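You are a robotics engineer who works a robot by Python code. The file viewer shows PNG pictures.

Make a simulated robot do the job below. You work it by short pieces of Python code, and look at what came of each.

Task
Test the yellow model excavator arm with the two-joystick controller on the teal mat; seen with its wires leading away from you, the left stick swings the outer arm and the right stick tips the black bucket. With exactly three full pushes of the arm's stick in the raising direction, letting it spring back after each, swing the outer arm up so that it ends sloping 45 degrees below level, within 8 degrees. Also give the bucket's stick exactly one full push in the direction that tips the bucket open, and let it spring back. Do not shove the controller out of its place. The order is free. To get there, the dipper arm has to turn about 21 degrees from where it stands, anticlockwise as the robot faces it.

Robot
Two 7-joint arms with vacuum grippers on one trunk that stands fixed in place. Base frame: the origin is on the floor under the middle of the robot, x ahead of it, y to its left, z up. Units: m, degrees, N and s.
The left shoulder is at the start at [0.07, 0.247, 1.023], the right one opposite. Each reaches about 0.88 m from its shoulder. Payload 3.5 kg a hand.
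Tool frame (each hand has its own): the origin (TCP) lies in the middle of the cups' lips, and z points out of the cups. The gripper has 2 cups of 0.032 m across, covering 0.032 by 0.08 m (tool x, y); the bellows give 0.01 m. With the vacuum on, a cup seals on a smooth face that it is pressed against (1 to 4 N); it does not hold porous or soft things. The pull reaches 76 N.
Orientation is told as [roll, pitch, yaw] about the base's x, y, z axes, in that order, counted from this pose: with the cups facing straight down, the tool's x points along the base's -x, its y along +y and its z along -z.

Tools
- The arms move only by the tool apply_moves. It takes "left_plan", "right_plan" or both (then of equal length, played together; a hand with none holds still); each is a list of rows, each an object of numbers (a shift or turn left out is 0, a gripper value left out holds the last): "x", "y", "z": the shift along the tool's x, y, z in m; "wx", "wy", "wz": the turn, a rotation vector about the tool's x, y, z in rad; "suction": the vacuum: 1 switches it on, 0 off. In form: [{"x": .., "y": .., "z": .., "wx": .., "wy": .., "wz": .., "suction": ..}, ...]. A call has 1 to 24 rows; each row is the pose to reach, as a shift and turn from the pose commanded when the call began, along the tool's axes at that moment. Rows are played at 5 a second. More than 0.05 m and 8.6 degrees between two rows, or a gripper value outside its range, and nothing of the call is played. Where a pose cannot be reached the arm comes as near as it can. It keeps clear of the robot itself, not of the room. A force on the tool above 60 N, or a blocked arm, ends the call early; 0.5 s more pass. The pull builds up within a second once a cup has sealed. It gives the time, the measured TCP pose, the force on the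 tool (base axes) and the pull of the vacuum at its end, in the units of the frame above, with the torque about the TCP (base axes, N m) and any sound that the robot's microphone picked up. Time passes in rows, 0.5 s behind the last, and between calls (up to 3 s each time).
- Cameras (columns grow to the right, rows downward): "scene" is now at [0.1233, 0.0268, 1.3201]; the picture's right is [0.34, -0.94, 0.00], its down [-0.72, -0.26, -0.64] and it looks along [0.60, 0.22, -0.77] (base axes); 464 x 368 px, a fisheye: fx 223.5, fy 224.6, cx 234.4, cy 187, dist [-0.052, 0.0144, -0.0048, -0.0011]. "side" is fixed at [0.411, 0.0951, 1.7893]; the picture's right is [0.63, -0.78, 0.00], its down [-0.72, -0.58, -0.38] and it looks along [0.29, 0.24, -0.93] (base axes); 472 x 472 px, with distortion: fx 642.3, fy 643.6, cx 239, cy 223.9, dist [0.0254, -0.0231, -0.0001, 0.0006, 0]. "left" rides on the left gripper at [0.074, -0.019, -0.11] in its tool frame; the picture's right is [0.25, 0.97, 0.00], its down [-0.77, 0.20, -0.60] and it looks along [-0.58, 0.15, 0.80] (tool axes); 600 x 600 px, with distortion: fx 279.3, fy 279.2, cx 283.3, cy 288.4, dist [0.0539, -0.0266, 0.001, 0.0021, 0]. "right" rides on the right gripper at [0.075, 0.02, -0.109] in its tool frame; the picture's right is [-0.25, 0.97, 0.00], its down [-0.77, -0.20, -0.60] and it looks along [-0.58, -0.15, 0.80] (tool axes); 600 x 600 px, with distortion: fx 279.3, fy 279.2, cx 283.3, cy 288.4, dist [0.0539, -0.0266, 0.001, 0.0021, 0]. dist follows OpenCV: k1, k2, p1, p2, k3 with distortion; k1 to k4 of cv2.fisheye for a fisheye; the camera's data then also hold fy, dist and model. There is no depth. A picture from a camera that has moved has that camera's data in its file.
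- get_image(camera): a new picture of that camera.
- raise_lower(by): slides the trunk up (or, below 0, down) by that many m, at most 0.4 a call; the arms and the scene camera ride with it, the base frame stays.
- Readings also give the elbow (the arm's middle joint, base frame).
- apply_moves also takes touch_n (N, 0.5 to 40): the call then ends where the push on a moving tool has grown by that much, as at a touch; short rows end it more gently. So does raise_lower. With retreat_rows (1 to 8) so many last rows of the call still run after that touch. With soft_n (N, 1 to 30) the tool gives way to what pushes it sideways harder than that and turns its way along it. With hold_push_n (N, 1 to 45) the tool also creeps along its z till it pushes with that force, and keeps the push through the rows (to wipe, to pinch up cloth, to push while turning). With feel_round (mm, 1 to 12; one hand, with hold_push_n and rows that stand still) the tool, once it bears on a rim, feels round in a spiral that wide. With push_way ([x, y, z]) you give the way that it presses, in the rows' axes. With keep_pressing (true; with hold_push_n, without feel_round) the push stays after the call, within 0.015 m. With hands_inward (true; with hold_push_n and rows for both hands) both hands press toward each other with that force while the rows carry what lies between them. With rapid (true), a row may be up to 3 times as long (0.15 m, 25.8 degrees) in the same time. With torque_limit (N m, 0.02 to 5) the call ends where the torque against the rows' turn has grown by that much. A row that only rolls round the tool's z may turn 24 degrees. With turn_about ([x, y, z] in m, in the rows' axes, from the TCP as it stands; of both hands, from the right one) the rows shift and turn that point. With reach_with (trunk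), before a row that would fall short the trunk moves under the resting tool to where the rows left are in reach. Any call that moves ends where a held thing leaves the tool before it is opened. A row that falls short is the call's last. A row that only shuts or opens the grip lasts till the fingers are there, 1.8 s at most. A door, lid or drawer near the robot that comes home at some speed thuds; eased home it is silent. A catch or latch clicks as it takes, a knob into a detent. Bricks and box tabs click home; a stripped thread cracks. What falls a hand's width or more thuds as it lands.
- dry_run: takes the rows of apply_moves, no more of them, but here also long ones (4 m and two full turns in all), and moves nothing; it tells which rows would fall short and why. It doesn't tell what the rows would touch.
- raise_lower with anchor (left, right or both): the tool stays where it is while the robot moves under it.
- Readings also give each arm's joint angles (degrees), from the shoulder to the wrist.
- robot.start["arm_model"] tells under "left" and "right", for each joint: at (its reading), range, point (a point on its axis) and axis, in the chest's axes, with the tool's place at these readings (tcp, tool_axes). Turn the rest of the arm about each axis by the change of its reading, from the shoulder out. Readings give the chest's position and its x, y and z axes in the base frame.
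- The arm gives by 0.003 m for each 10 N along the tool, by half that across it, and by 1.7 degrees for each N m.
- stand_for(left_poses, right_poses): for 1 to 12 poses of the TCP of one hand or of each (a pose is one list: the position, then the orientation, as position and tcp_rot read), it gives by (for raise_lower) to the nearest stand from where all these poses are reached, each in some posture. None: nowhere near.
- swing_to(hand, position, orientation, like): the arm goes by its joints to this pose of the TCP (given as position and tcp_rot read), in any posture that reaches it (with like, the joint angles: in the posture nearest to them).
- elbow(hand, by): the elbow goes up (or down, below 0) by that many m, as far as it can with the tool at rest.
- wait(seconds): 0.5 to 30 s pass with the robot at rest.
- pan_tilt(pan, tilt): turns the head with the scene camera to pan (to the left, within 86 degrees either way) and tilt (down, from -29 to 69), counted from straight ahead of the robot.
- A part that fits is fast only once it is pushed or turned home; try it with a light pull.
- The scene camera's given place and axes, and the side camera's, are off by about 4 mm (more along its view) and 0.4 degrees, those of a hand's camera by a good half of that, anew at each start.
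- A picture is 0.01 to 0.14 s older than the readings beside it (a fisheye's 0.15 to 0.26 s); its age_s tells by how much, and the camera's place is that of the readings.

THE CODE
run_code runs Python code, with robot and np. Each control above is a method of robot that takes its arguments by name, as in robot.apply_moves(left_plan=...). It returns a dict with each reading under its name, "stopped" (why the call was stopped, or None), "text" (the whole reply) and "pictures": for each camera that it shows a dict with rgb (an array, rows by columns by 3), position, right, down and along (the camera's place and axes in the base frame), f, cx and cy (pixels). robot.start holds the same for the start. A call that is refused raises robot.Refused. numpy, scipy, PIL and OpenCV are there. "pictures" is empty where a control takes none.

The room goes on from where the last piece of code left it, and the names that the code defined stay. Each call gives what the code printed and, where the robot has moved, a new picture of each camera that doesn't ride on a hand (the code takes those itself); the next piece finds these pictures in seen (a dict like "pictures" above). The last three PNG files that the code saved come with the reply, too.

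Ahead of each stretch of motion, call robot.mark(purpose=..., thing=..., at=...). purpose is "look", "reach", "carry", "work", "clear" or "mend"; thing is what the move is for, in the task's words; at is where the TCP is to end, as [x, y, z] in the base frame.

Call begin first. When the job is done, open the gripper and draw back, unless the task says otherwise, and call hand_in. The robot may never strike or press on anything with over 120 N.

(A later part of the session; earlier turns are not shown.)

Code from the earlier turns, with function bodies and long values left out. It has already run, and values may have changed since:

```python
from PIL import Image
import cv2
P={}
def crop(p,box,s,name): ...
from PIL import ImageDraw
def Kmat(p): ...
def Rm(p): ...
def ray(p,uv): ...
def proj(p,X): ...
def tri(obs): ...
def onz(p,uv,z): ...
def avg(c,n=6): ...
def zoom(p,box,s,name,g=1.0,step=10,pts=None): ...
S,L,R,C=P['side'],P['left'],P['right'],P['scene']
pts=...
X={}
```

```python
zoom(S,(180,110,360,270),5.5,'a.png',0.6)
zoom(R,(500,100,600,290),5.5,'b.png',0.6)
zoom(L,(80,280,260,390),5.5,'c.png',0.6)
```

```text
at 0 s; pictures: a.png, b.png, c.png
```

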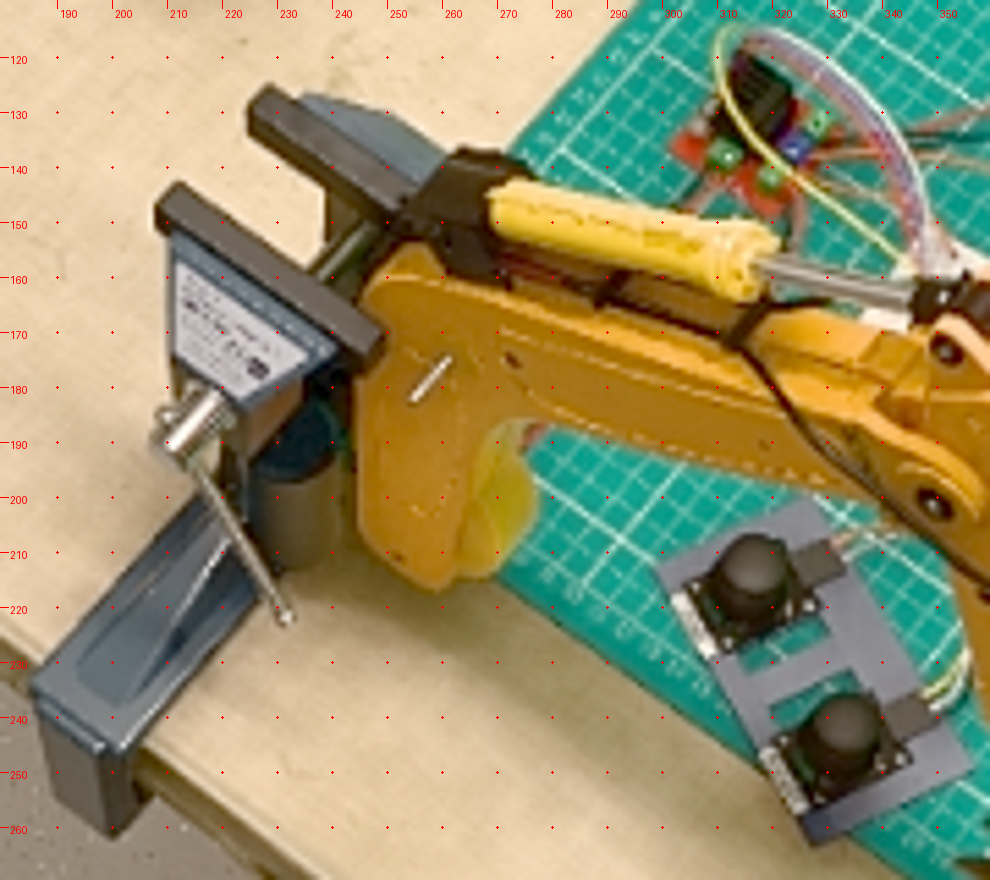

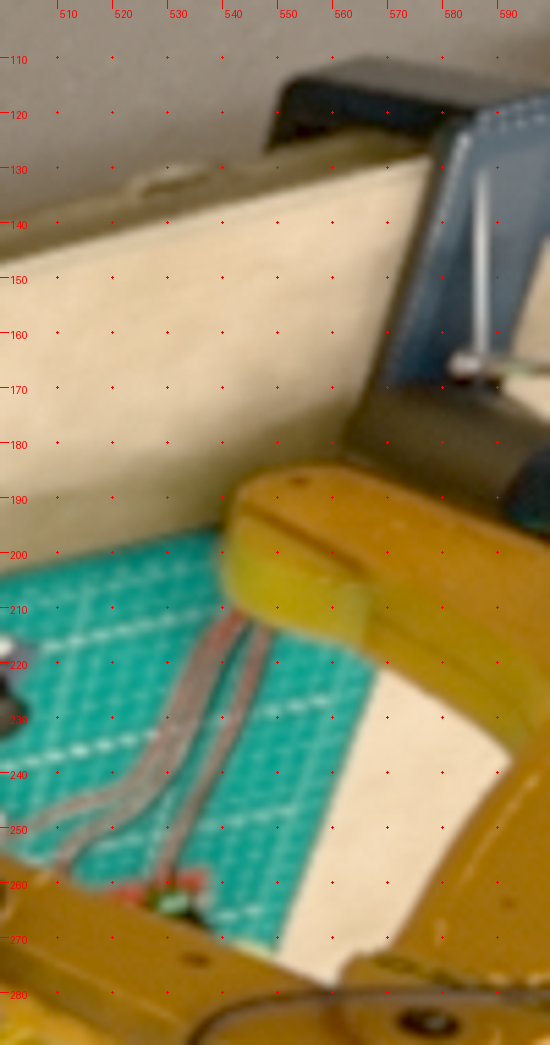

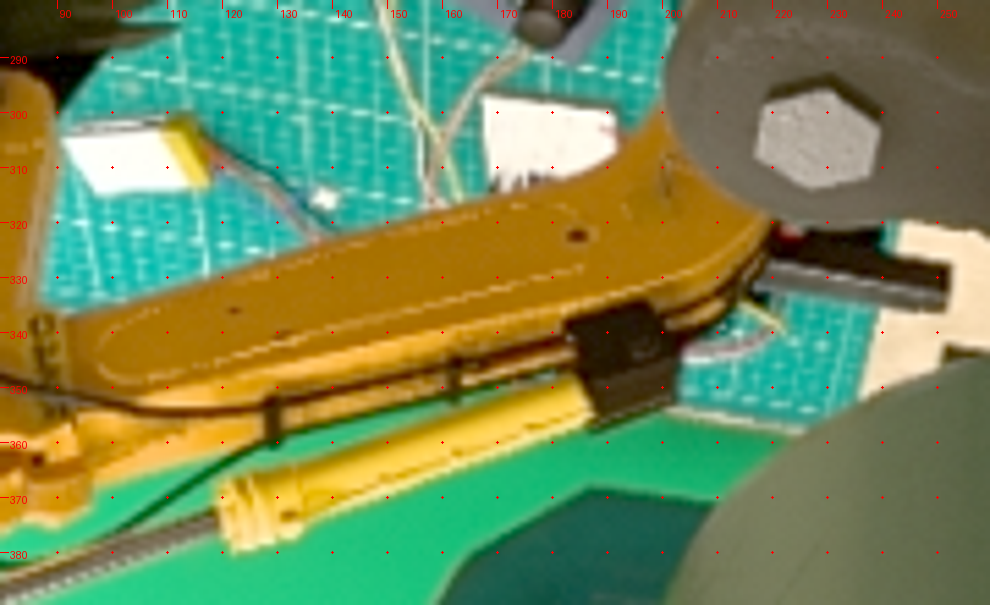

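```python
from scipy.spatial.transform import Rotation as Rot
from scipy.optimize import least_squares
pts['boomdot']=[(S,(272.5,175)),(L,(184.6,322.3))]
pts['boomdot2']=[(S,(319,190.3)),(L,(122.2,336)),(R,(592,264))]
pts['footdot']=[(S,(252,210.8)),(R,(554,187))]
pts['white']=[(S,(410.3,190.6)),(L,(138.5,315.5)),(R,(435.5,288))]
pts['pivot'].append((C,(252.7,83)))
pts['tooth'].append((C,(261,135.3)))
pts['Rcap'].append((C,(250.3,137.8)));pts['Lcap'].append((C,(239.3,131.6)))
pts['redconn']=[(S,(412,171)),(R,(442.5,297))]
pts['green']=[(S,(311.7,137.7)),(R,(531.3,263.8))]
cams={'S':S,'L':L,'R':R,'C':C}; ids={id(v):k for k,v in cams.items()}
def adj(p,d):
    q=dict(p); M=Rot.from_rotvec(d[3:]).as_matrix()
    q['position']=p['position']+d[:3]
    for k in ['right','down','along']: q[k]=M@p[k]
    return q
names=list(pts)
sig={'S':(.004,.4),'C':(.004,.4),'L':(.0022,.22),'R':(.0022,.22)}
def res(v):
    cs={k:adj(cams[k],v[6*i:6*i+6]) for i,k in enumerate(cams)}
    r=[]
    for i,k in enumerate(cams):
        r+=list(v[6*i:6*i+3]/sig[k][0])+list(np.degrees(v[6*i+3:6*i+6])/sig[k][1])
    for j,n in enumerate(names):
        for p,uv in pts[n]:
            r+=list((proj(cs[ids[id(p)]],v[24+3*j:27+3*j])[0]-uv)/0.5)
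    # cups seen by side and scene
    r+=list((proj(cs['S'],[0.4862,0.4083-0.024,1.1817])[0]-(60.3,228.3))/1.0)
    r+=list((proj(cs['C'],[0.5372,-0.1208,1.2127])[0]-(385,85.2))/0.7)
    r+=list((proj(cs['C'],[0.4862,0.4083,1.1817])[0]-(130.5,68.6))/0.7)
    return np.array(r)
v0=np.concatenate([np.zeros(24)]+[tri(pts[n])[0] for n in names])
print(res(v0)[-6:])
sol=least_squares(res,v0,x_scale=0.003,loss='soft_l1')
D={k:sol.x[6*i:6*i+6] for i,k in enumerate(cams)}
for k in D: print(k,(D[k][:3]*1000).round(1),np.degrees(D[k][3:]).round(2))
X={n:sol.x[24+3*j:27+3*j] for j,n in enumerate(names)}
for n in X: print(n,X[n].round(4))
print(np.abs(res(sol.x)).max(), res(sol.x)[-6:])
S2,L2,R2,C2=[adj(cams[k],D[k]) for k in 'SLRC']
def rect(p,o,eu,ev,w,h,res_=0.0005,g=0.6):
    U,V=np.meshgrid(np.arange(int(w/res_))*res_,np.arange(int(h/res_))*res_)
    W=np.array(o)+U[...,None]*np.array(eu)+V[...,None]*np.array(ev)
    uv=proj(p,W.reshape(-1,3)).reshape(U.shape+(2,)).astype(np.float32)
    a=cv2.remap(p['rgb'],uv[...,0],uv[...,1],cv2.INTER_CUBIC)
    return ((a/255.)**g*255).astype(np.uint8)
def rect_x(p,x,name):
    a=rect(p,[x,0.45,1.15],[0,-1,0],[0,0,-1],0.48,0.42)
    im=Image.fromarray(a);d=ImageDraw.Draw(im)
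    for y in np.arange(0,0.45,0.05):
        u=(0.45-y)/.0005;d.line([u,0,u,840],fill=(255,255,255));d.text((u+2,2),'%.2f'%y,fill='red')
    for z in np.arange(0.75,1.15,0.05):
        u=(1.15-z)/.0005;d.line([0,u,960,u],fill=(255,255,255));d.text((2,u+2),'%.2f'%z,fill='red')
    im.save(name)
rect_x(C2,0.762,'a.png');rect_x(S2,0.762,'b.png');rect_x(L2,0.762,'c.png')
```

```text
[ 3.23792657  2.75943751  1.43499676 -1.94720857  2.08256303 -1.77352366]
S [-0.8 -2.1 -3.1] [-0.03  0.03 -0.22]
L [ 0.4 -0.4 -0.6] [-0.11  0.08  0.04]
R [2.1 0.2 2.1] [ 0.05 -0.17 -0.05]
C [ 2.2 -0.8  1.8] [-0.06 -0.05 -0.17]
Lcap [0.8233 0.2559 0.7941]
Rcap [0.7994 0.2042 0.7934]
plate near right [0.7724 0.1926 0.763 ]
plate near left [0.8157 0.2857 0.7637]
plate far left [0.8673 0.2616 0.7629]
plate far right [0.8228 0.1685 0.7657]
pivot [0.7572 0.1916 1.045 ]
rodpin [0.7641 0.2036 1.0976]
dot [0.7634 0.1727 1.0046]
linkpin [0.7594 0.1166 0.9879]
tooth [0.7459 0.1513 0.8539]
matcorner [ 0.7848 -0.0358  0.7593]
boomdot [0.7623 0.3126 0.9595]
boomdot2 [0.7629 0.238  1.0063]
footdot [0.7627 0.3457 0.7811]
white [0.9703 0.1569 0.7665]
redconn [1.0044 0.1754 0.7664]
green [0.9421 0.351  0.7777]
1.289608286124917 [ 0.52926719  0.02693967 -0.07500762 -0.54263466  0.04594905  0.0266417 ]
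at 0 s; pictures: a.png, b.png, c.png
```

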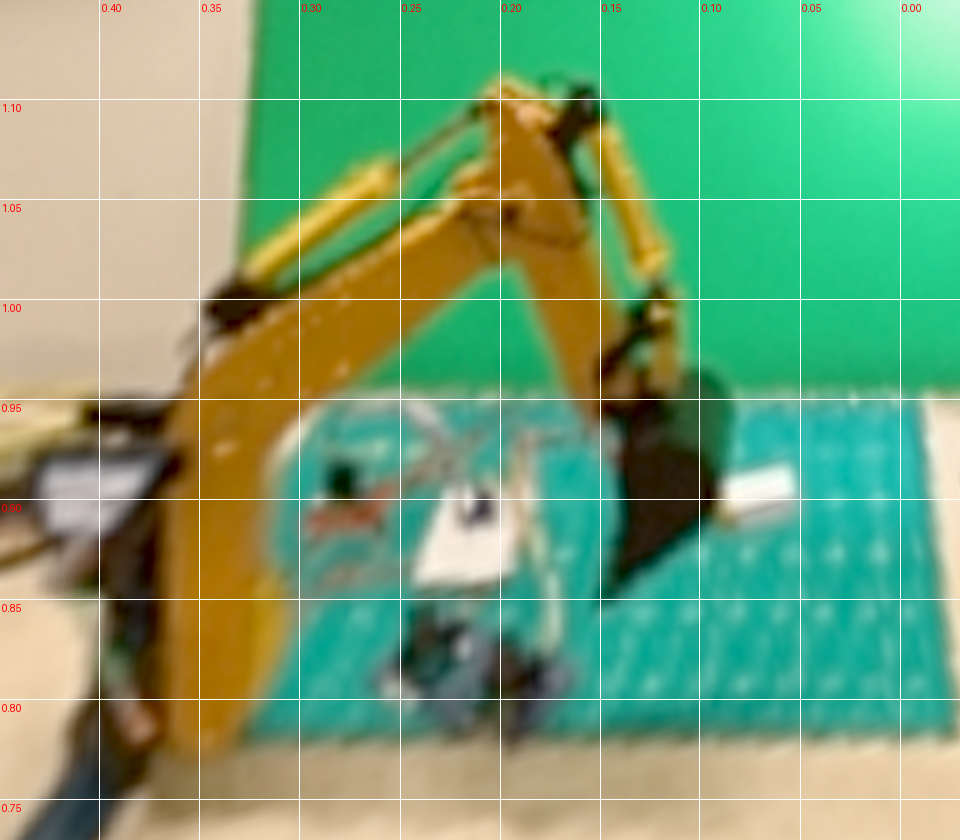

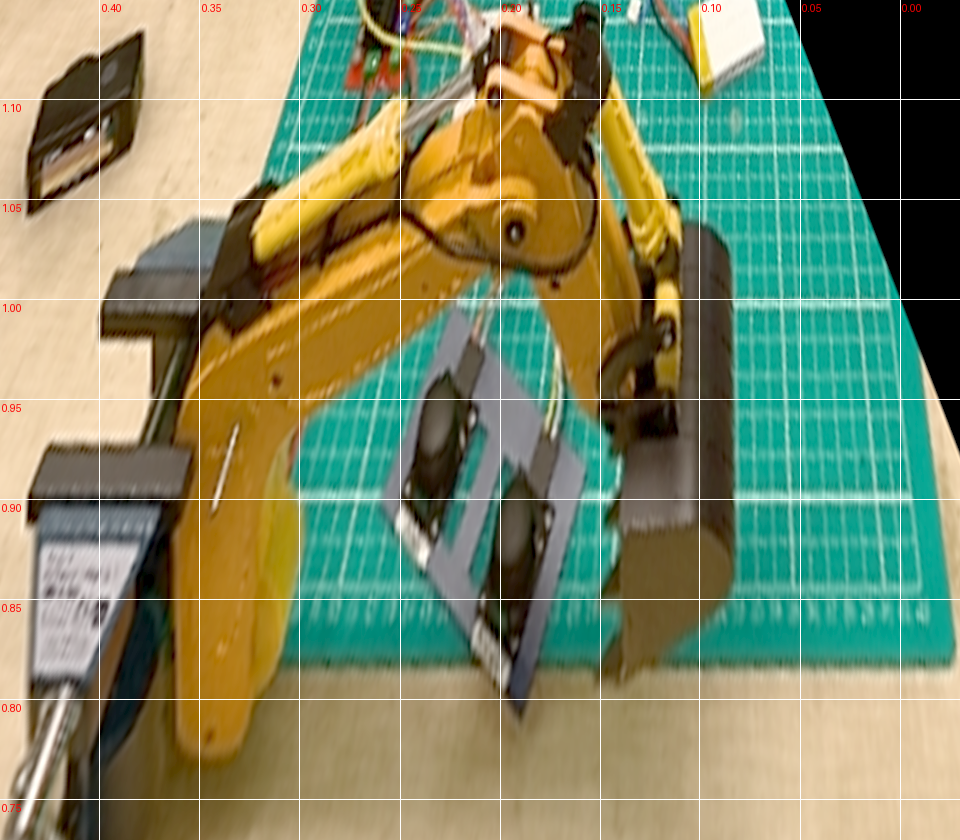

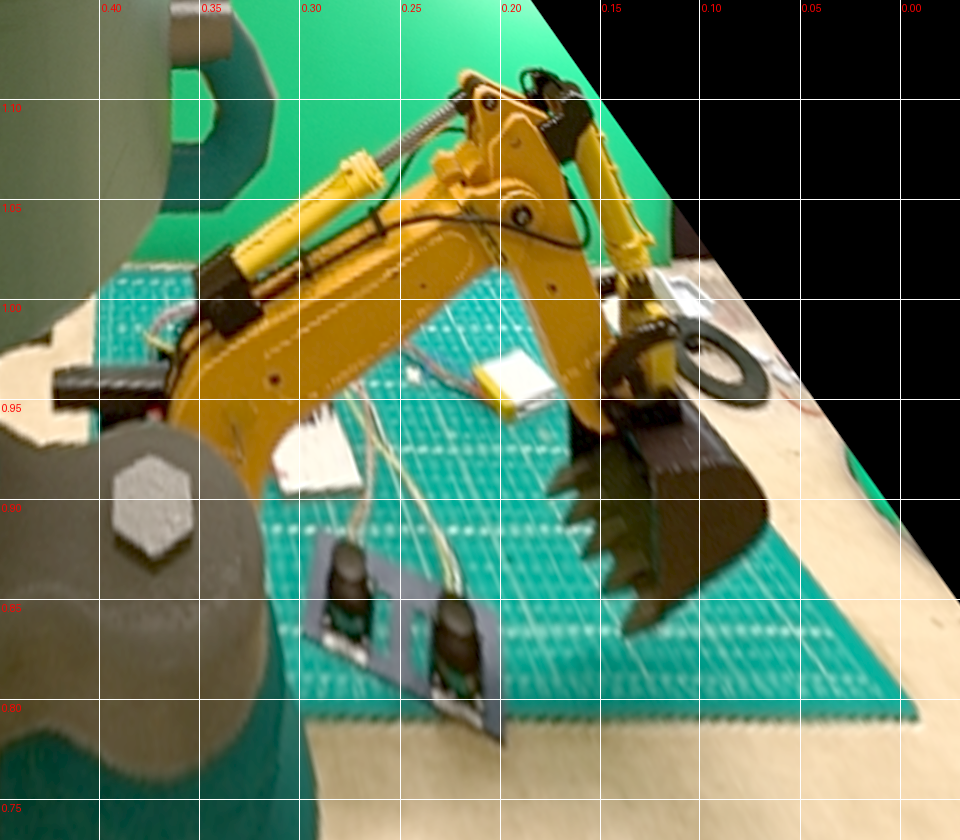

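```python
from scipy.spatial import cKDTree
from matplotlib.path import Path
```

```text
Traceback (most recent call last):
  File "code9", line 2, in <module>
    from matplotlib.path import Path
ModuleNotFoundError: No module named 'matplotlib'
at 0 s; pictures: none, as the robot has not moved
```

```python
from scipy.spatial import cKDTree
R0=np.diag([-1.,1,-1])
def Rtool(rpy): return Rot.from_euler('xyz',rpy,degrees=True).as_matrix()@R0
def rpy_of(M): return Rot.from_matrix(M@R0.T).as_euler('xyz',degrees=True)
def ori(head,a,phi): return Rot.from_euler('z',head,degrees=True).as_matrix()@Rot.from_euler('y',-a,degrees=True).as_matrix()@R0@Rot.from_euler('z',phi,degrees=True).as_matrix()
def cyl(cx,cy,r,z0,z1):
    return np.array([[cx+r*np.cos(t),cy+r*np.sin(t),z] for z in np.linspace(z0,z1,max(2,int(abs(z1-z0)/.006))) for t in np.linspace(0,2*np.pi,24,endpoint=False)])
def box(x,y,z): return np.array([[a,b,c] for a in np.linspace(*x,4) for b in np.linspace(*y,4) for c in np.linspace(*z,5)])
camR=np.array([[0.25,0.97,0],[-.77,.2,-.6],[-.58,.15,.8]])
G={'cups':np.vstack([cyl(0,.024,.016,-.026,0),cyl(0,-.024,.016,-.026,0)]),
 'body':np.vstack([cyl(0,0,.030,-.10,-.056),cyl(0,0,.033,-.135,-.1),box((-.005,.005),(-.046,-.03),(-.08,-.055)),box((-.005,.005),(.03,.046),(-.135,-.1)),box((-.05,-.03),(-.016,.016),(-.1,-.065))]),
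 'cam':box((-.016,.016),(-.016,.016),(-.03,0))@camR+np.array([.074,-.019,-.11]),
 'wrist':cyl(0,0,.04,-.23,-.135)}
allG=np.vstack(list(G.values()))
W=allG@Rtool(robot.start['left_tcp_rot']).T+robot.start['left_position']
zoom(C,(60,0,170,90),9,'a.png',0.6,pts=proj(C2,W))
zoom(S,(0,70,120,260),5,'b.png',0.6,pts=proj(S2,W))
def prism(poly,x0,x1):
    poly=np.array(poly);o=[]
    for y in np.arange(poly[:,0].min(),poly[:,0].max(),.003):
        for z in np.arange(poly[:,1].min(),poly[:,1].max(),.003):
            if cv2.pointPolygonTest((poly*1000).astype(np.float32),(y*1000,z*1000),True)>=-1:
                o+=[[x,y,z] for x in np.linspace(x0,x1,int((x1-x0)/.005)+1)]
    return np.array(o)
boom=prism([(.36,.77),(.33,.77),(.308,.81),(.308,.86),(.316,.88),(.316,.915),(.30,.94),(.20,1.015),(.2,1.07),(.35,1.02),(.37,.92)],.760,.794)
dip=prism([(.195,1.015),(.16,.94),(.11,.93),(.11,1.0),(.15,1.11),(.21,1.11)],.757,.796)
buck=prism([(.152,.85),(.14,.89),(.14,.94),(.09,.94),(.08,.9)],.744,.808)
vise=prism([(.355,.76),(.355,.95),(.44,.95),(.44,.76)],.66,.82)
def rotd(Pn,deg):
    c=np.array([0,.1916,1.045]);return (Pn-c)@Rot.from_euler('x',-deg,degrees=True).as_matrix().T+c
print(rotd(np.array([[.746,.151,.853]]),21))
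T0=cKDTree(np.vstack([boom,dip,buck,vise]));T1=cKDTree(np.vstack([boom,rotd(dip,18),rotd(buck,18),vise]))
f=np.array([np.cos(np.radians(-25)),np.sin(np.radians(-25)),0]);l=np.cross([0,0,1],f)
def tip(M):
    d=M.T@np.array([0,0,-1.]);d[2]=0;d/=np.linalg.norm(d);return np.array([0,.024,0])+.016*d
def clear(T,p,M): return {k:round(T.query(g@M.T+p)[0].min()*1000) for k,g in G.items()}
for head in [-10,-18,-25]:
  for a in [40,45,50]:
    for phi in [-30,-40]:
        M=ori(head,a,phi);o=[]
        for T,c in[(T0,X['Lcap']),(T1,X['Rcap'])]:
            cs=[clear(T,c+s*f+[0,0,dz]-M@tip(M),M) for s in(-.022,.022) for dz in(-.005,.012)]
            o.append({k:min(q[k] for q in cs) for k in G})
        print(head,a,phi,o,'other cup up',round((M@[0,-.048,0])[2],3))
```

```text
[[0.746      0.08488999 0.8803023 ]]
-10 40 -30 [{'cups': 27, 'body': 12, 'cam': 18, 'wrist': 0}, {'cups': 52, 'body': 31, 'cam': 35, 'wrist': 13}] other cup up 0.015
-10 40 -40 [{'cups': 27, 'body': 9, 'cam': 8, 'wrist': 1}, {'cups': 56, 'body': 31, 'cam': 19, 'wrist': 12}] other cup up 0.02
-10 45 -30 [{'cups': 26, 'body': 20, 'cam': 20, 'wrist': 1}, {'cups': 51, 'body': 36, 'cam': 41, 'wrist': 25}] other cup up 0.017
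-10 45 -40 [{'cups': 26, 'body': 14, 'cam': 10, 'wrist': 1}, {'cups': 55, 'body': 35, 'cam': 25, 'wrist': 23}] other cup up 0.022
-10 50 -30 [{'cups': 25, 'body': 20, 'cam': 22, 'wrist': 7}, {'cups': 50, 'body': 41, 'cam': 48, 'wrist': 36}] other cup up 0.018
-10 50 -40 [{'cups': 25, 'body': 15, 'cam': 12, 'wrist': 4}, {'cups': 54, 'body': 42, 'cam': 31, 'wrist': 34}] other cup up 0.024
-18 40 -30 [{'cups': 27, 'body': 8, 'cam': 35, 'wrist': 0}, {'cups': 50, 'body': 37, 'cam': 52, 'wrist': 14}] other cup up 0.015
-18 40 -40 [{'cups': 26, 'body': 5, 'cam': 23, 'wrist': 0}, {'cups': 52, 'body': 36, 'cam': 35, 'wrist': 10}] other cup up 0.02
-18 45 -30 [{'cups': 25, 'body': 12, 'cam': 38, 'wrist': 1}, {'cups': 50, 'body': 43, 'cam': 58, 'wrist': 27}] other cup up 0.017
-18 45 -40 [{'cups': 25, 'body': 11, 'cam': 26, 'wrist': 0}, {'cups': 52, 'body': 42, 'cam': 42, 'wrist': 22}] other cup up 0.022
-18 50 -30 [{'cups': 24, 'body': 16, 'cam': 41, 'wrist': 2}, {'cups': 50, 'body': 45, 'cam': 64, 'wrist': 38}] other cup up 0.018
-18 50 -40 [{'cups': 25, 'body': 12, 'cam': 29, 'wrist': 0}, {'cups': 52, 'body': 48, 'cam': 48, 'wrist': 34}] other cup up 0.024
-25 40 -30 [{'cups': 26, 'body': 3, 'cam': 50, 'wrist': 0}, {'cups': 49, 'body': 42, 'cam': 66, 'wrist': 9}] other cup up 0.015
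-25 40 -40 [{'cups': 26, 'body': 3, 'cam': 37, 'wrist': 1}, {'cups': 50, 'body': 39, 'cam': 50, 'wrist': 4}] other cup up 0.02
-25 45 -30 [{'cups': 25, 'body': 6, 'cam': 53, 'wrist': 0}, {'cups': 50, 'body': 46, 'cam': 72, 'wrist': 19}] other cup up 0.017
-25 45 -40 [{'cups': 25, 'body': 6, 'cam': 41, 'wrist': 1}, {'cups': 51, 'body': 45, 'cam': 57, 'wrist': 15}] other cup up 0.022
-25 50 -30 [{'cups': 24, 'body': 9, 'cam': 57, 'wrist': 1}, {'cups': 51, 'body': 49, 'cam': 78, 'wrist': 31}] other cup up 0.018
-25 50 -40 [{'cups': 24, 'body': 9, 'cam': 45, 'wrist': 0}, {'cups': 52, 'body': 47, 'cam': 63, 'wrist': 27}] other cup up 0.024
at 0 s; pictures: a.png, b.png
```

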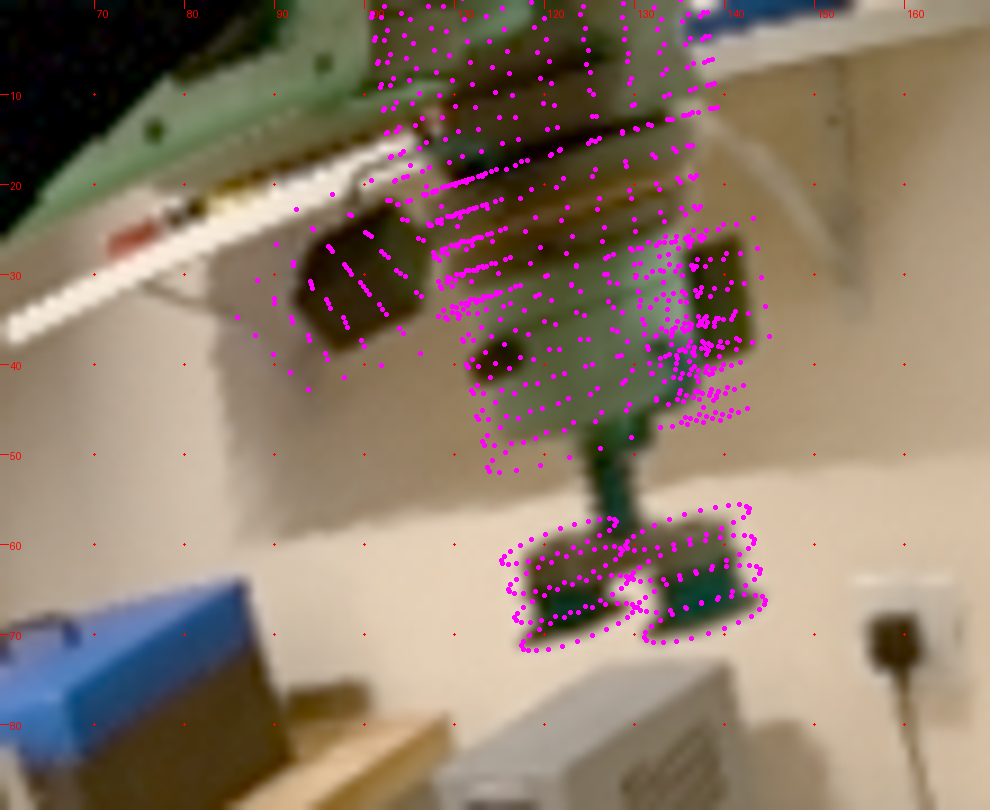

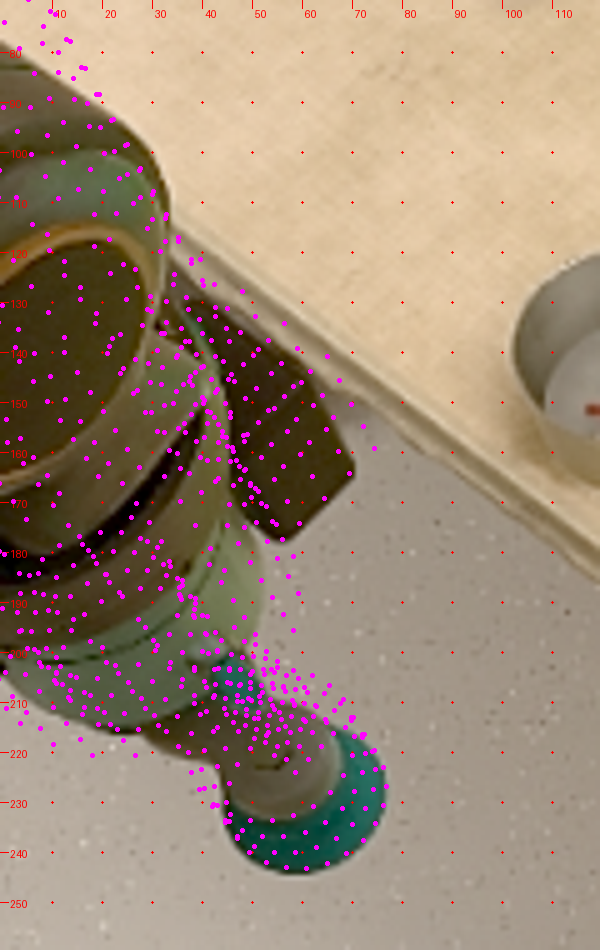

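```python
def tip(M,side=1):
    d=M.T@np.array([0,0,-1.]);d[2]=0;d/=np.linalg.norm(d);return np.array([0,.024*side,0])+.016*d
rows=[]
for head in [-15,-10,-5,0,5,10,15,20,25]:
  for a in [45,50,55,60,65]:
    for phi in [-45,-35,-25,25,35,45,55]:
        M=ori(head,a,phi);o=[];sd=1 if phi<0 else -1
        for T,c in[(T0,X['Lcap']),(T1,X['Rcap'])]:
            ps=[c+s*f+[0,0,dz]-M@tip(M,sd) for s in(-.02,.018) for dz in(-.006,.010)]
            cs=[clear(T,p,M) for p in ps]
            o.append({k:min(q[k] for q in cs) for k in G})
        tb=round(((G['cam']@M.T+ps[0])[:,2].min()-.758)*1000)
        rows.append((min(list(o[0].values())+list(o[1].values())+[tb]),head,a,phi,o,tb))
rows.sort(key=lambda r:-r[0])
for r in [r for r in rows if r[3]<0][:12]+[r for r in rows if r[3]>0][:10]: print(r)
```

```text
(27, -5, 55, -25, [{'cups': 27, 'body': 28, 'cam': 28, 'wrist': 28}, {'cups': 52, 'body': 40, 'cam': 57, 'wrist': 45}], 44)
(27, -5, 60, -25, [{'cups': 27, 'body': 31, 'cam': 34, 'wrist': 38}, {'cups': 52, 'body': 41, 'cam': 64, 'wrist': 55}], 34)
(25, 0, 60, -25, [{'cups': 28, 'body': 34, 'cam': 25, 'wrist': 41}, {'cups': 52, 'body': 37, 'cam': 54, 'wrist': 49}], 34)
(23, -10, 60, -25, [{'cups': 25, 'body': 23, 'cam': 44, 'wrist': 33}, {'cups': 53, 'body': 46, 'cam': 73, 'wrist': 62}], 34)
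(22, -10, 55, -25, [{'cups': 26, 'body': 23, 'cam': 38, 'wrist': 22}, {'cups': 52, 'body': 44, 'cam': 67, 'wrist': 51}], 44)
(22, -10, 65, -25, [{'cups': 25, 'body': 23, 'cam': 50, 'wrist': 36}, {'cups': 53, 'body': 47, 'cam': 80, 'wrist': 73}], 22)
(22, -5, 65, -35, [{'cups': 26, 'body': 22, 'cam': 25, 'wrist': 43}, {'cups': 54, 'body': 46, 'cam': 57, 'wrist': 65}], 35)
(22, -5, 65, -25, [{'cups': 26, 'body': 31, 'cam': 41, 'wrist': 44}, {'cups': 52, 'body': 43, 'cam': 71, 'wrist': 65}], 22)
(22, 0, 65, -25, [{'cups': 28, 'body': 33, 'cam': 31, 'wrist': 42}, {'cups': 52, 'body': 38, 'cam': 62, 'wrist': 54}], 22)
(21, -10, 60, -35, [{'cups': 25, 'body': 21, 'cam': 28, 'wrist': 29}, {'cups': 54, 'body': 47, 'cam': 58, 'wrist': 60}], 45)
(21, 5, 65, -25, [{'cups': 29, 'body': 29, 'cam': 21, 'wrist': 31}, {'cups': 52, 'body': 33, 'cam': 53, 'wrist': 44}], 22)
(19, -10, 55, -35, [{'cups': 26, 'body': 20, 'cam': 23, 'wrist': 19}, {'cups': 53, 'body': 46, 'cam': 51, 'wrist': 49}], 54)
(7, 20, 50, 55, [{'cups': 7, 'body': 9, 'cam': 36, 'wrist': 12}, {'cups': 43, 'body': 39, 'cam': 86, 'wrist': 22}], 61)
(6, 10, 60, 55, [{'cups': 6, 'body': 6, 'cam': 18, 'wrist': 26}, {'cups': 48, 'body': 54, 'cam': 72, 'wrist': 53}], 43)
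(6, 15, 50, 55, [{'cups': 10, 'body': 6, 'cam': 29, 'wrist': 7}, {'cups': 45, 'body': 42, 'cam': 76, 'wrist': 28}], 61)
(6, 15, 55, 55, [{'cups': 6, 'body': 8, 'cam': 30, 'wrist': 20}, {'cups': 46, 'body': 47, 'cam': 79, 'wrist': 38}], 52)
(5, 10, 55, 55, [{'cups': 10, 'body': 5, 'cam': 18, 'wrist': 15}, {'cups': 48, 'body': 47, 'cam': 69, 'wrist': 44}], 52)
(4, 10, 50, 55, [{'cups': 13, 'body': 4, 'cam': 17, 'wrist': 4}, {'cups': 48, 'body': 39, 'cam': 66, 'wrist': 34}], 61)
(4, 15, 50, 45, [{'cups': 4, 'body': 4, 'cam': 38, 'wrist': 8}, {'cups': 39, 'body': 44, 'cam': 88, 'wrist': 32}], 54)
(4, 20, 55, 55, [{'cups': 4, 'body': 11, 'cam': 40, 'wrist': 24}, {'cups': 43, 'body': 42, 'cam': 90, 'wrist': 32}], 52)
(4, 25, 50, 55, [{'cups': 4, 'body': 12, 'cam': 44, 'wrist': 12}, {'cups': 40, 'body': 35, 'cam': 96, 'wrist': 16}], 61)
(3, 5, 55, 55, [{'cups': 13, 'body': 3, 'cam': 6, 'wrist': 10}, {'cups': 51, 'body': 43, 'cam': 58, 'wrist': 49}], 52)
at 0 s; pictures: none, as the robot has not moved
```

```python
cmd={'p':np.array(robot.start['left_position']),'M':Rtool(robot.start['left_tcp_rot'])}
def mkrows(poses):
    out=[]
    for p,M in poses:
        d=cmd['M'].T@(np.array(p)-cmd['p']);w=Rot.from_matrix(cmd['M'].T@M).as_rotvec()
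        out.append(dict(x=float(d[0]),y=float(d[1]),z=float(d[2]),wx=float(w[0]),wy=float(w[1]),wz=float(w[2])))
    return out
def line(p1,M1,n,ctrl=None):
    p0,M0=cmd['p'],cmd['M'];w=Rot.from_matrix(M0.T@M1).as_rotvec();o=[];p1=np.array(p1)
    c=(p0+p1)/2 if ctrl is None else np.array(ctrl)
    for i in range(1,n+1):
        t=i/n;s=t*t*(3-2*t)
        o.append(((1-s)**2*p0+2*s*(1-s)*c+s*s*p1,M0@Rot.from_rotvec(w*s).as_matrix()))
    return o
def play(poses,**kw):
    r=robot.apply_moves(left_plan=mkrows(poses),**kw)
    if r['stopped'] is None: cmd['p'],cmd['M']=np.array(poses[-1][0]),poses[-1][1]
    else: cmd['p'],cmd['M']=np.array(r['left_position']),Rtool(r['left_tcp_rot'])
    return r
Mw=ori(-7,60,-28); MA=ori(-7,52,-28)
pA=np.array([0.735,0.243,0.865])
path=line(pA,MA,17,ctrl=[0.60,0.27,0.97])
for p,M in path: print(p.round(3),clear(T0,p,M))
pW=X['Lcap']-Mw@tip(Mw); pR=X['Rcap']-Mw@tip(Mw)
print(pW,rpy_of(Mw))
print(robot.dry_run(left_plan=mkrows(path+[(pW-.02*f,Mw),(pW+.02*f,Mw),(pR+.02*f,Mw),(pR-.02*f,Mw)]))['text'])
```

```text
[0.488 0.406 1.177] {'cups': 276, 'body': 314, 'cam': 412, 'wrist': 357}
[0.495 0.398 1.166] {'cups': 263, 'body': 302, 'cam': 400, 'wrist': 346}
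[0.505 0.386 1.148] {'cups': 243, 'body': 284, 'cam': 381, 'wrist': 329}
[0.518 0.372 1.125] {'cups': 217, 'body': 261, 'cam': 355, 'wrist': 307}
[0.535 0.355 1.098] {'cups': 187, 'body': 235, 'cam': 326, 'wrist': 282}
[0.553 0.338 1.069] {'cups': 154, 'body': 204, 'cam': 294, 'wrist': 257}
[0.573 0.321 1.04 ] {'cups': 119, 'body': 171, 'cam': 262, 'wrist': 232}
[0.594 0.305 1.011] {'cups': 86, 'body': 139, 'cam': 231, 'wrist': 209}
[0.616 0.291 0.983] {'cups': 58, 'body': 108, 'cam': 203, 'wrist': 182}
[0.638 0.278 0.957] {'cups': 44, 'body': 83, 'cam': 179, 'wrist': 151}
[0.66  0.268 0.934] {'cups': 48, 'body': 66, 'cam': 161, 'wrist': 123}
[0.68  0.259 0.913] {'cups': 55, 'body': 62, 'cam': 150, 'wrist': 100}
[0.698 0.253 0.897] {'cups': 61, 'body': 60, 'cam': 145, 'wrist': 82}
[0.713 0.248 0.883] {'cups': 53, 'body': 58, 'cam': 142, 'wrist': 71}
[0.725 0.245 0.873] {'cups': 44, 'body': 53, 'cam': 140, 'wrist': 66}
[0.732 0.244 0.867] {'cups': 39, 'body': 49, 'cam': 139, 'wrist': 65}
[0.735 0.243 0.865] {'cups': 37, 'body': 48, 'cam': 136, 'wrist': 64}
[0.83426791 0.23321848 0.8176651 ] [-39.11623643 -49.8763131   39.76042285]
every row is in reach
at 0 s; pictures: scene, side
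```

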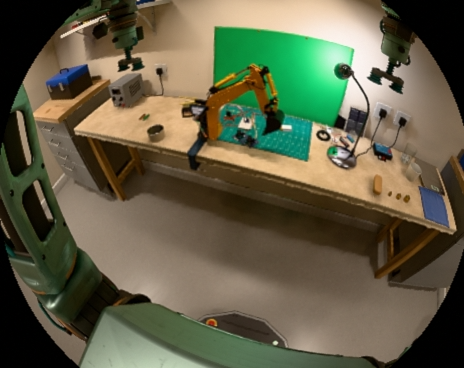

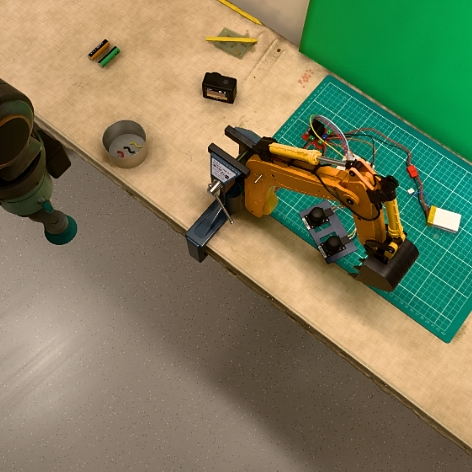

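```python
pA=np.array([0.745,0.238,0.86])
path=line(pA,MA,17,ctrl=[0.60,0.255,0.96])
robot.mark(purpose='reach',thing="the arm's stick (left stick)",at=pA.tolist())
r=play(path);print(r['text'])
A=robot.get_image(camera='left')['pictures']['left']
zoom(A,(0,0,600,600),1.6,'a.png',0.7,step=50)
uv=proj(A,[X['Lcap'],X['Rcap']]);print(uv)
c=uv.mean(0).astype(int)
zoom(A,(c[0]-90,c[1]-90,c[0]+90,c[1]+50),5.5,'b.png',0.6,pts=uv)
```

```text
clock: 3.8
left_position: [0.7472, 0.2398, 0.8604]
left_tcp_rot: [-31.0, -44.1, 33.7]
left_force: [0.0, 0.5, -0.1]
left_torque: [0.03, -0.02, -0.04]
left_pull: 0.0
left_joint angles: [128.5, 0.2, -3.6, 90.6, -9.3, 13.8, 21.9]
left_elbow: [0.3698, 0.2532, 1.2195]
right_position: [0.5374, -0.1206, 1.2126]
right_tcp_rot: [0.0, -0.1, 0.0]
right_force: [0.0, 1.0, -0.6]
right_torque: [-0.01, -0.02, -0.03]
right_pull: 0.0
right_joint angles: [158.7, -10.4, 14.7, 61.3, 37.1, -96.8, -19.3]
right_elbow: [0.2272, -0.1727, 1.3365]
left joints allow a turn about the tool's z of: [100.0, -230.0]
trunk travel left (down, up): [-0.519, 0.321]
chest position: [0.0, -0.0002, 1.0234]
chest axes: [[1.0, 0.0, -0.0002], [0.0, 1.0, -0.0002], [0.0002, 0.0002, 1.0]]
head pan, tilt: [20.0, 50.0]
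[[313.90399853 217.28290435]
 [270.47919601 159.1965768 ]]
at 4 s; pictures: scene, side, a.png, b.png
```

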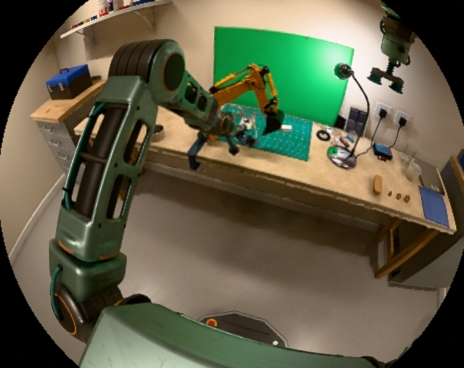

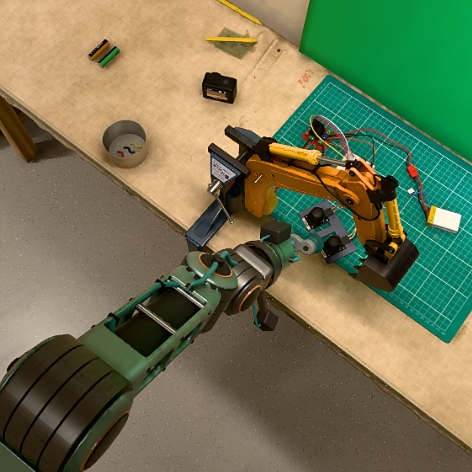

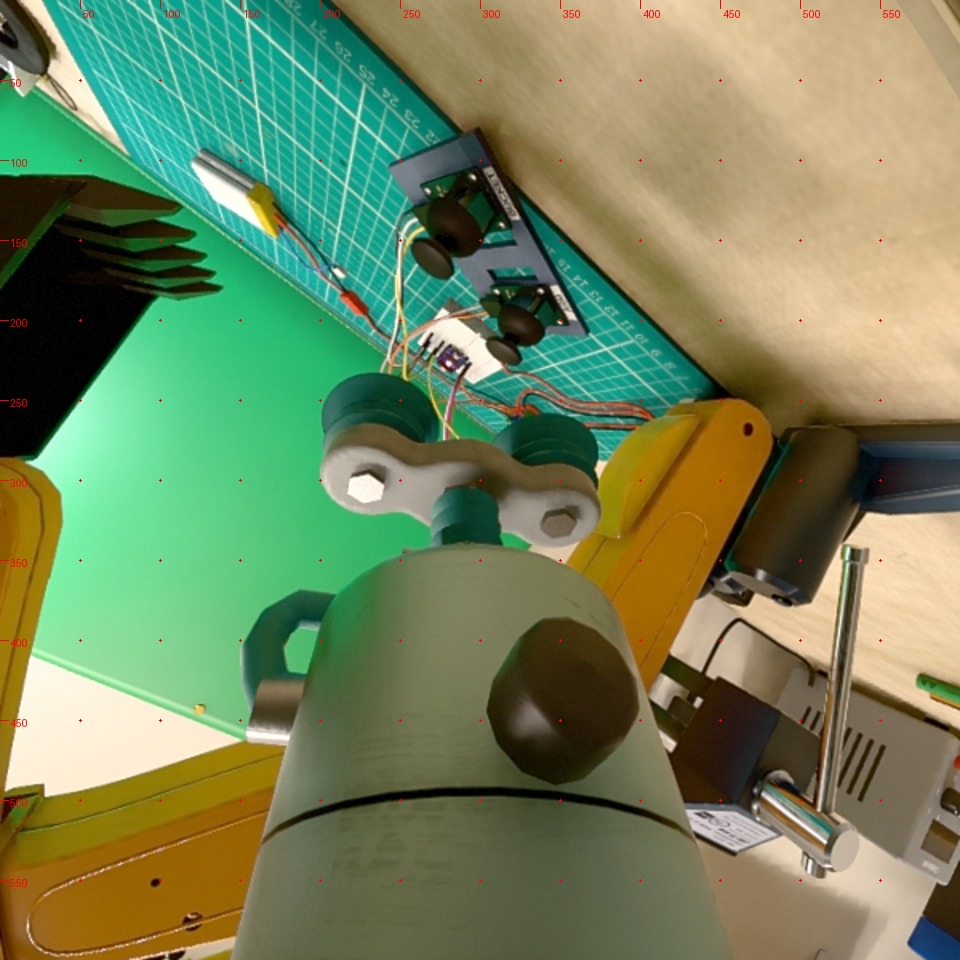

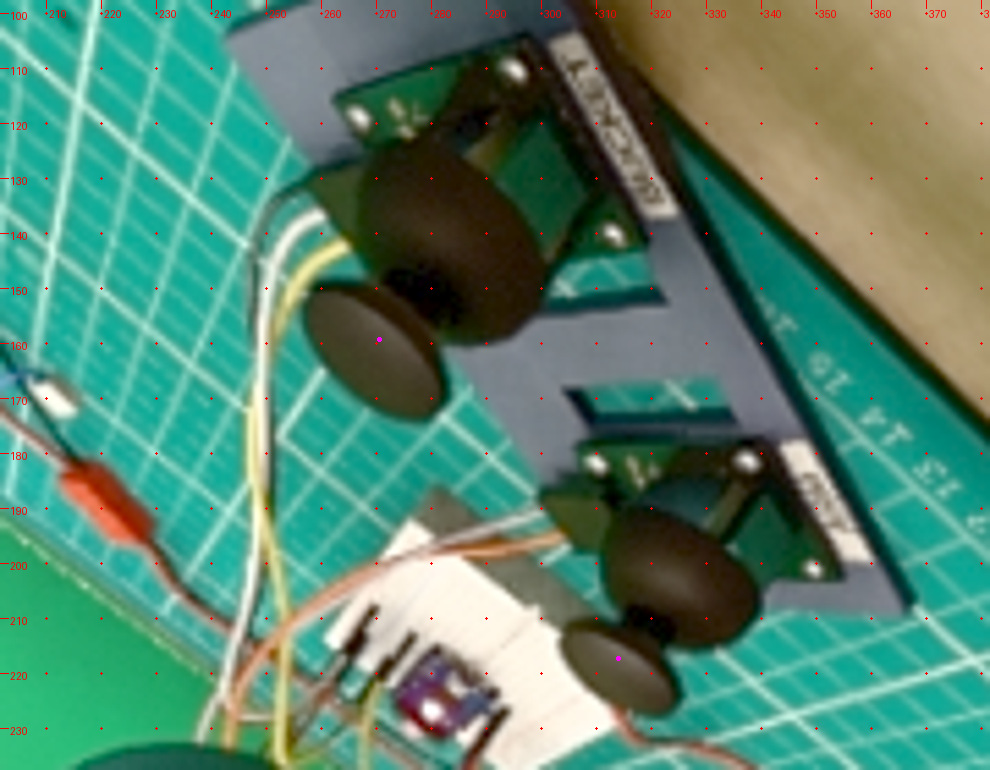

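```python
def view(p,target,fov,name,n=900,g=0.55,pts3=None,ret=False):
    o=np.array(p['position']);z=np.array(target)-o;z/=np.linalg.norm(z)
    x=np.cross(z,[0,0,1.]);x/=np.linalg.norm(x);y=np.cross(z,x)
    F=n/2/np.tan(np.radians(fov/2))
    U,V=np.meshgrid((np.arange(n)-n/2)/F,(np.arange(n)-n/2)/F)
    W=o+z+U[...,None]*x+V[...,None]*y
    uv=proj(p,W.reshape(-1,3)).reshape(n,n,2).astype(np.float32)
    a=cv2.remap(p['rgb'],uv[...,0],uv[...,1],cv2.INTER_CUBIC)
    a=((a/255.)**g*255).astype(np.uint8)
    q=dict(position=o,right=x,down=y,along=z,f=F,fy=F,cx=n/2,cy=n/2,dist=np.zeros(5),model='radial',rgb=a)
    im=Image.fromarray(a);d=ImageDraw.Draw(im)
    if pts3 is not None:
        for u,v in proj(q,pts3): d.ellipse([u-1.3,v-1.3,u+1.3,v+1.3],fill='magenta')
    if name: im.save(name)
    q['im']=im
    return q
VA=view(A,(X['Lcap']+X['Rcap'])/2-[0,0,.012],36,'a.png',n=1000)
VB=view(A,X['Rcap']-[0,0,.012],17,'b.png',g=0.45)
zoom(seen['side'],(210,170,390,350),5.5,'c.png',0.6,pts=proj(S2,G['cups']@Rtool(r['left_tcp_rot']).T+r['left_position']))
print({k:v for k,v in A.items() if k!='rgb'}, rpy_of(MA))
```

```text
{'position': array([0.6202, 0.2028, 0.8841]), 'right': array([-0.3229,  0.7812, -0.5341]), 'down': array([-0.0492,  0.5497,  0.8339]), 'along': array([ 0.9452,  0.2955, -0.1391]), 'f': 279.3, 'cx': 283.3, 'cy': 288.4, 'fy': 279.2, 'dist': array([ 0.0539, -0.0266,  0.001 ,  0.0021,  0.    ]), 'model': 'radial', 'age_s': 0.104} [-31.00149777 -44.08878339  33.8151795 ]
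at 4 s; pictures: a.png, b.png, c.png
```

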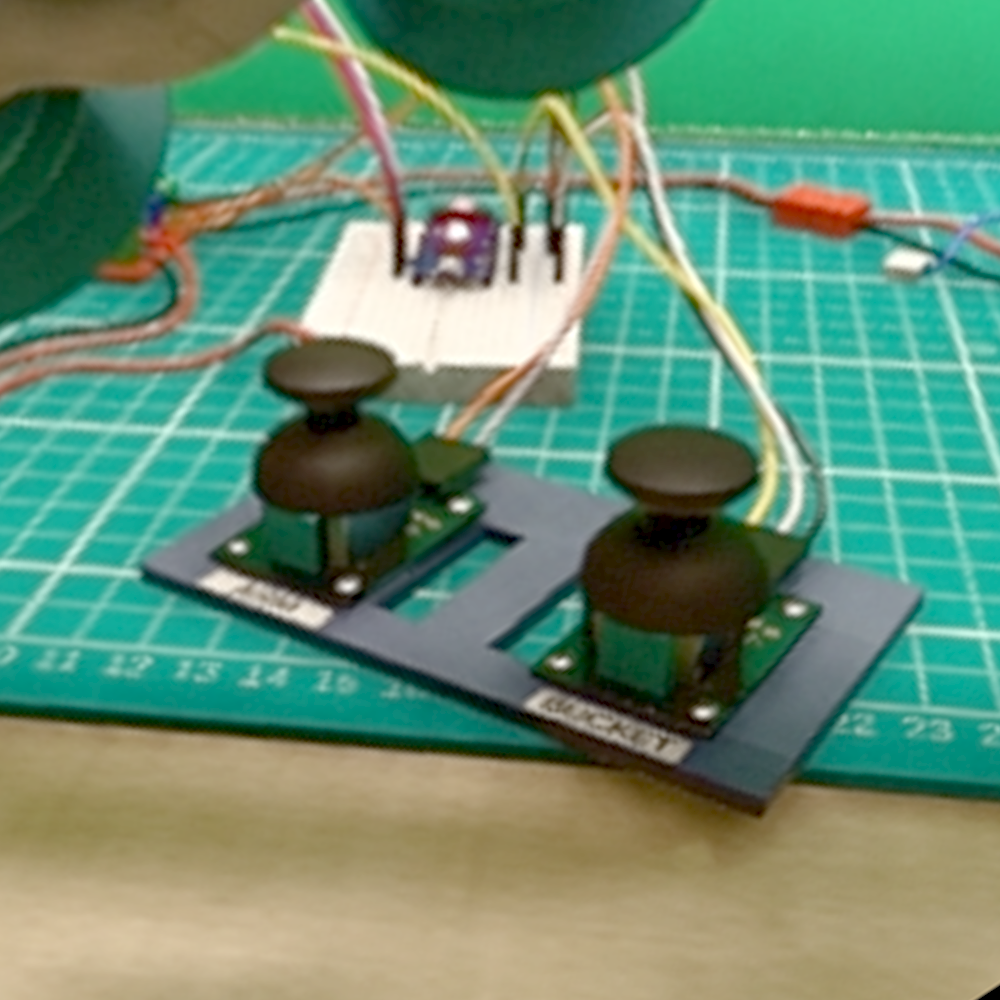

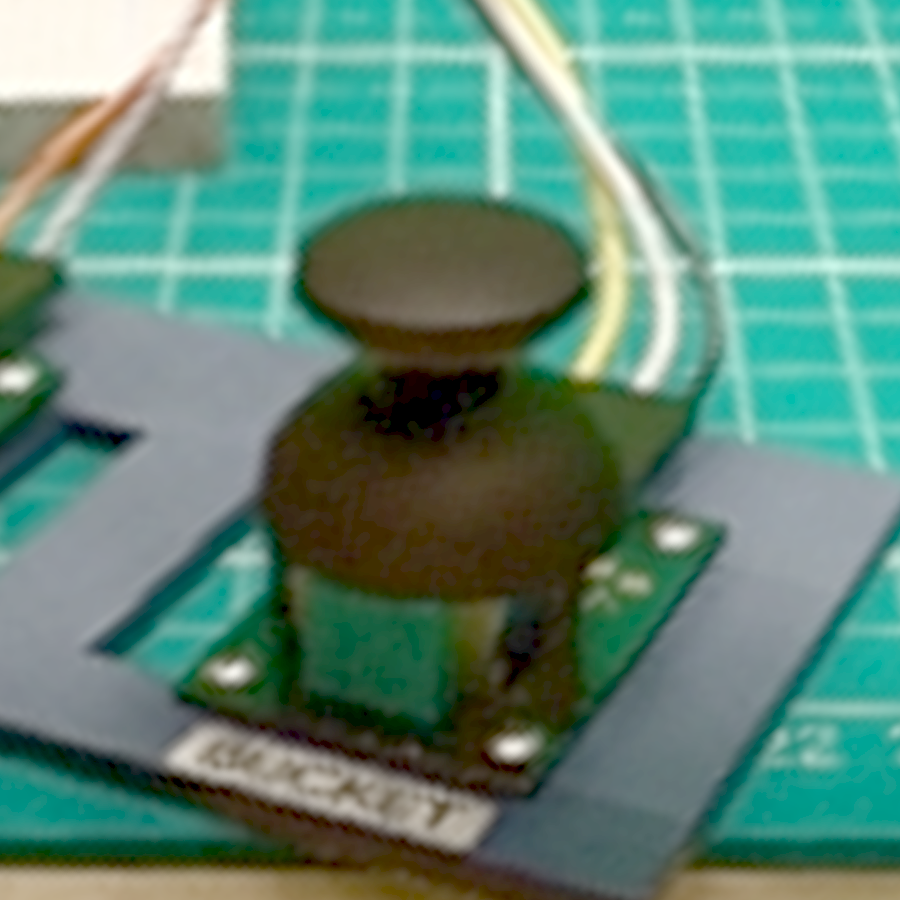

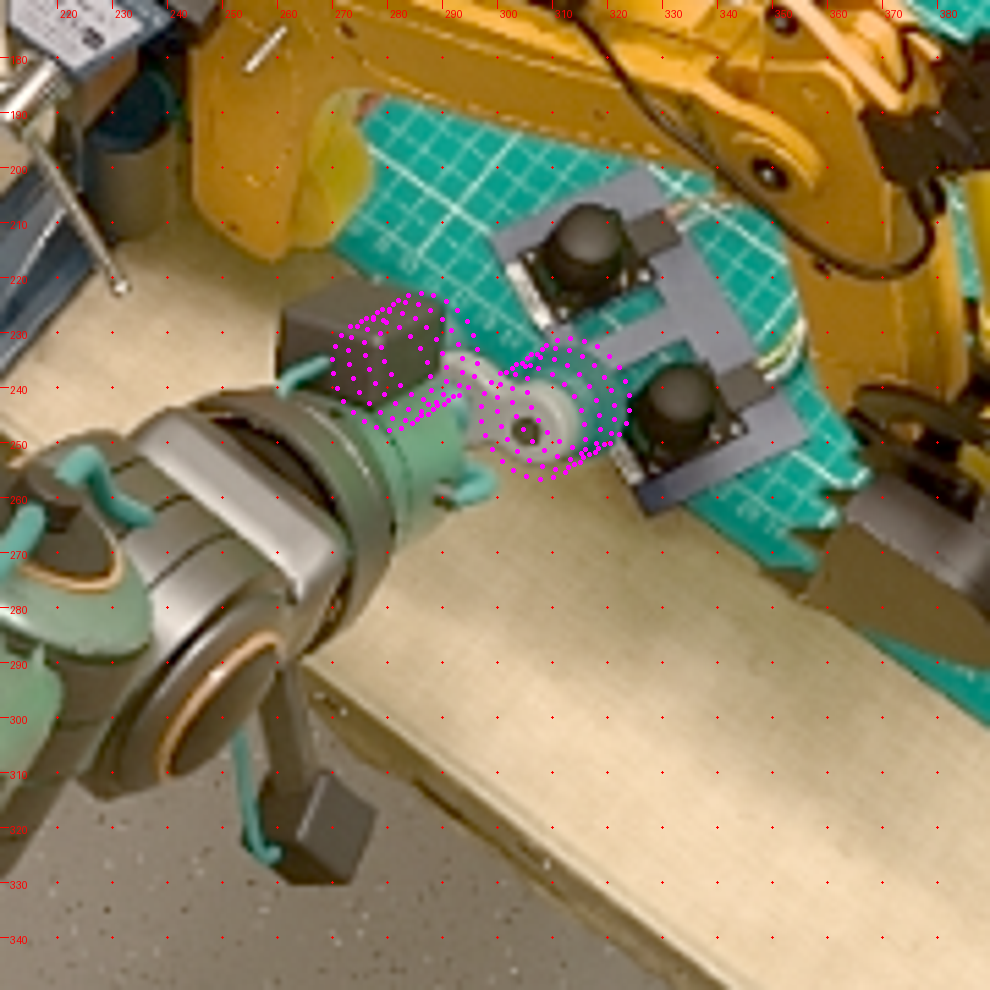

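```python
def pose(r): return np.array(r['left_position']),Rtool(r['left_tcp_rot'])
pa,Ma=pose(r); p0,M0=pose(robot.start)
def totool(p,pp,MM):
    q=dict(p);q['position']=MM.T@(p['position']-pp)
    for k in['right','down','along']:q[k]=MM.T@p[k]
    return q
At=totool(A,pa,Ma);Lt=totool(L,p0,M0)
for q in(At,Lt):print(q['position'].round(4),Rm(q).round(4))
def ring(c,rad,n=48,ax=np.eye(3)): return np.array([np.array(c)+rad*(np.cos(t)*ax[:,0]+np.sin(t)*ax[:,1]) for t in np.linspace(0,2*np.pi,n,endpoint=False)])
lips=np.vstack([ring([0,.024,0],.016),ring([0,-.024,0],.016)])
zoom(A,(190,220,390,350),5,'a.png',0.6,pts=proj(At,lips))
zoom(L,(190,220,390,350),5,'b.png',0.6,pts=proj(Lt,lips))
```

```text
[ 0.0741 -0.02   -0.1103] [[ 2.533e-01  9.673e-01  1.000e-04]
 [-7.700e-01  2.016e-01 -6.054e-01]
 [-5.856e-01  1.533e-01  7.960e-01]]
[ 0.0741 -0.0204 -0.1104] [[ 0.2538  0.9673 -0.0027]
 [-0.7711  0.2007 -0.6043]
 [-0.5839  0.1555  0.7967]]
at 4 s; pictures: a.png, b.png
```

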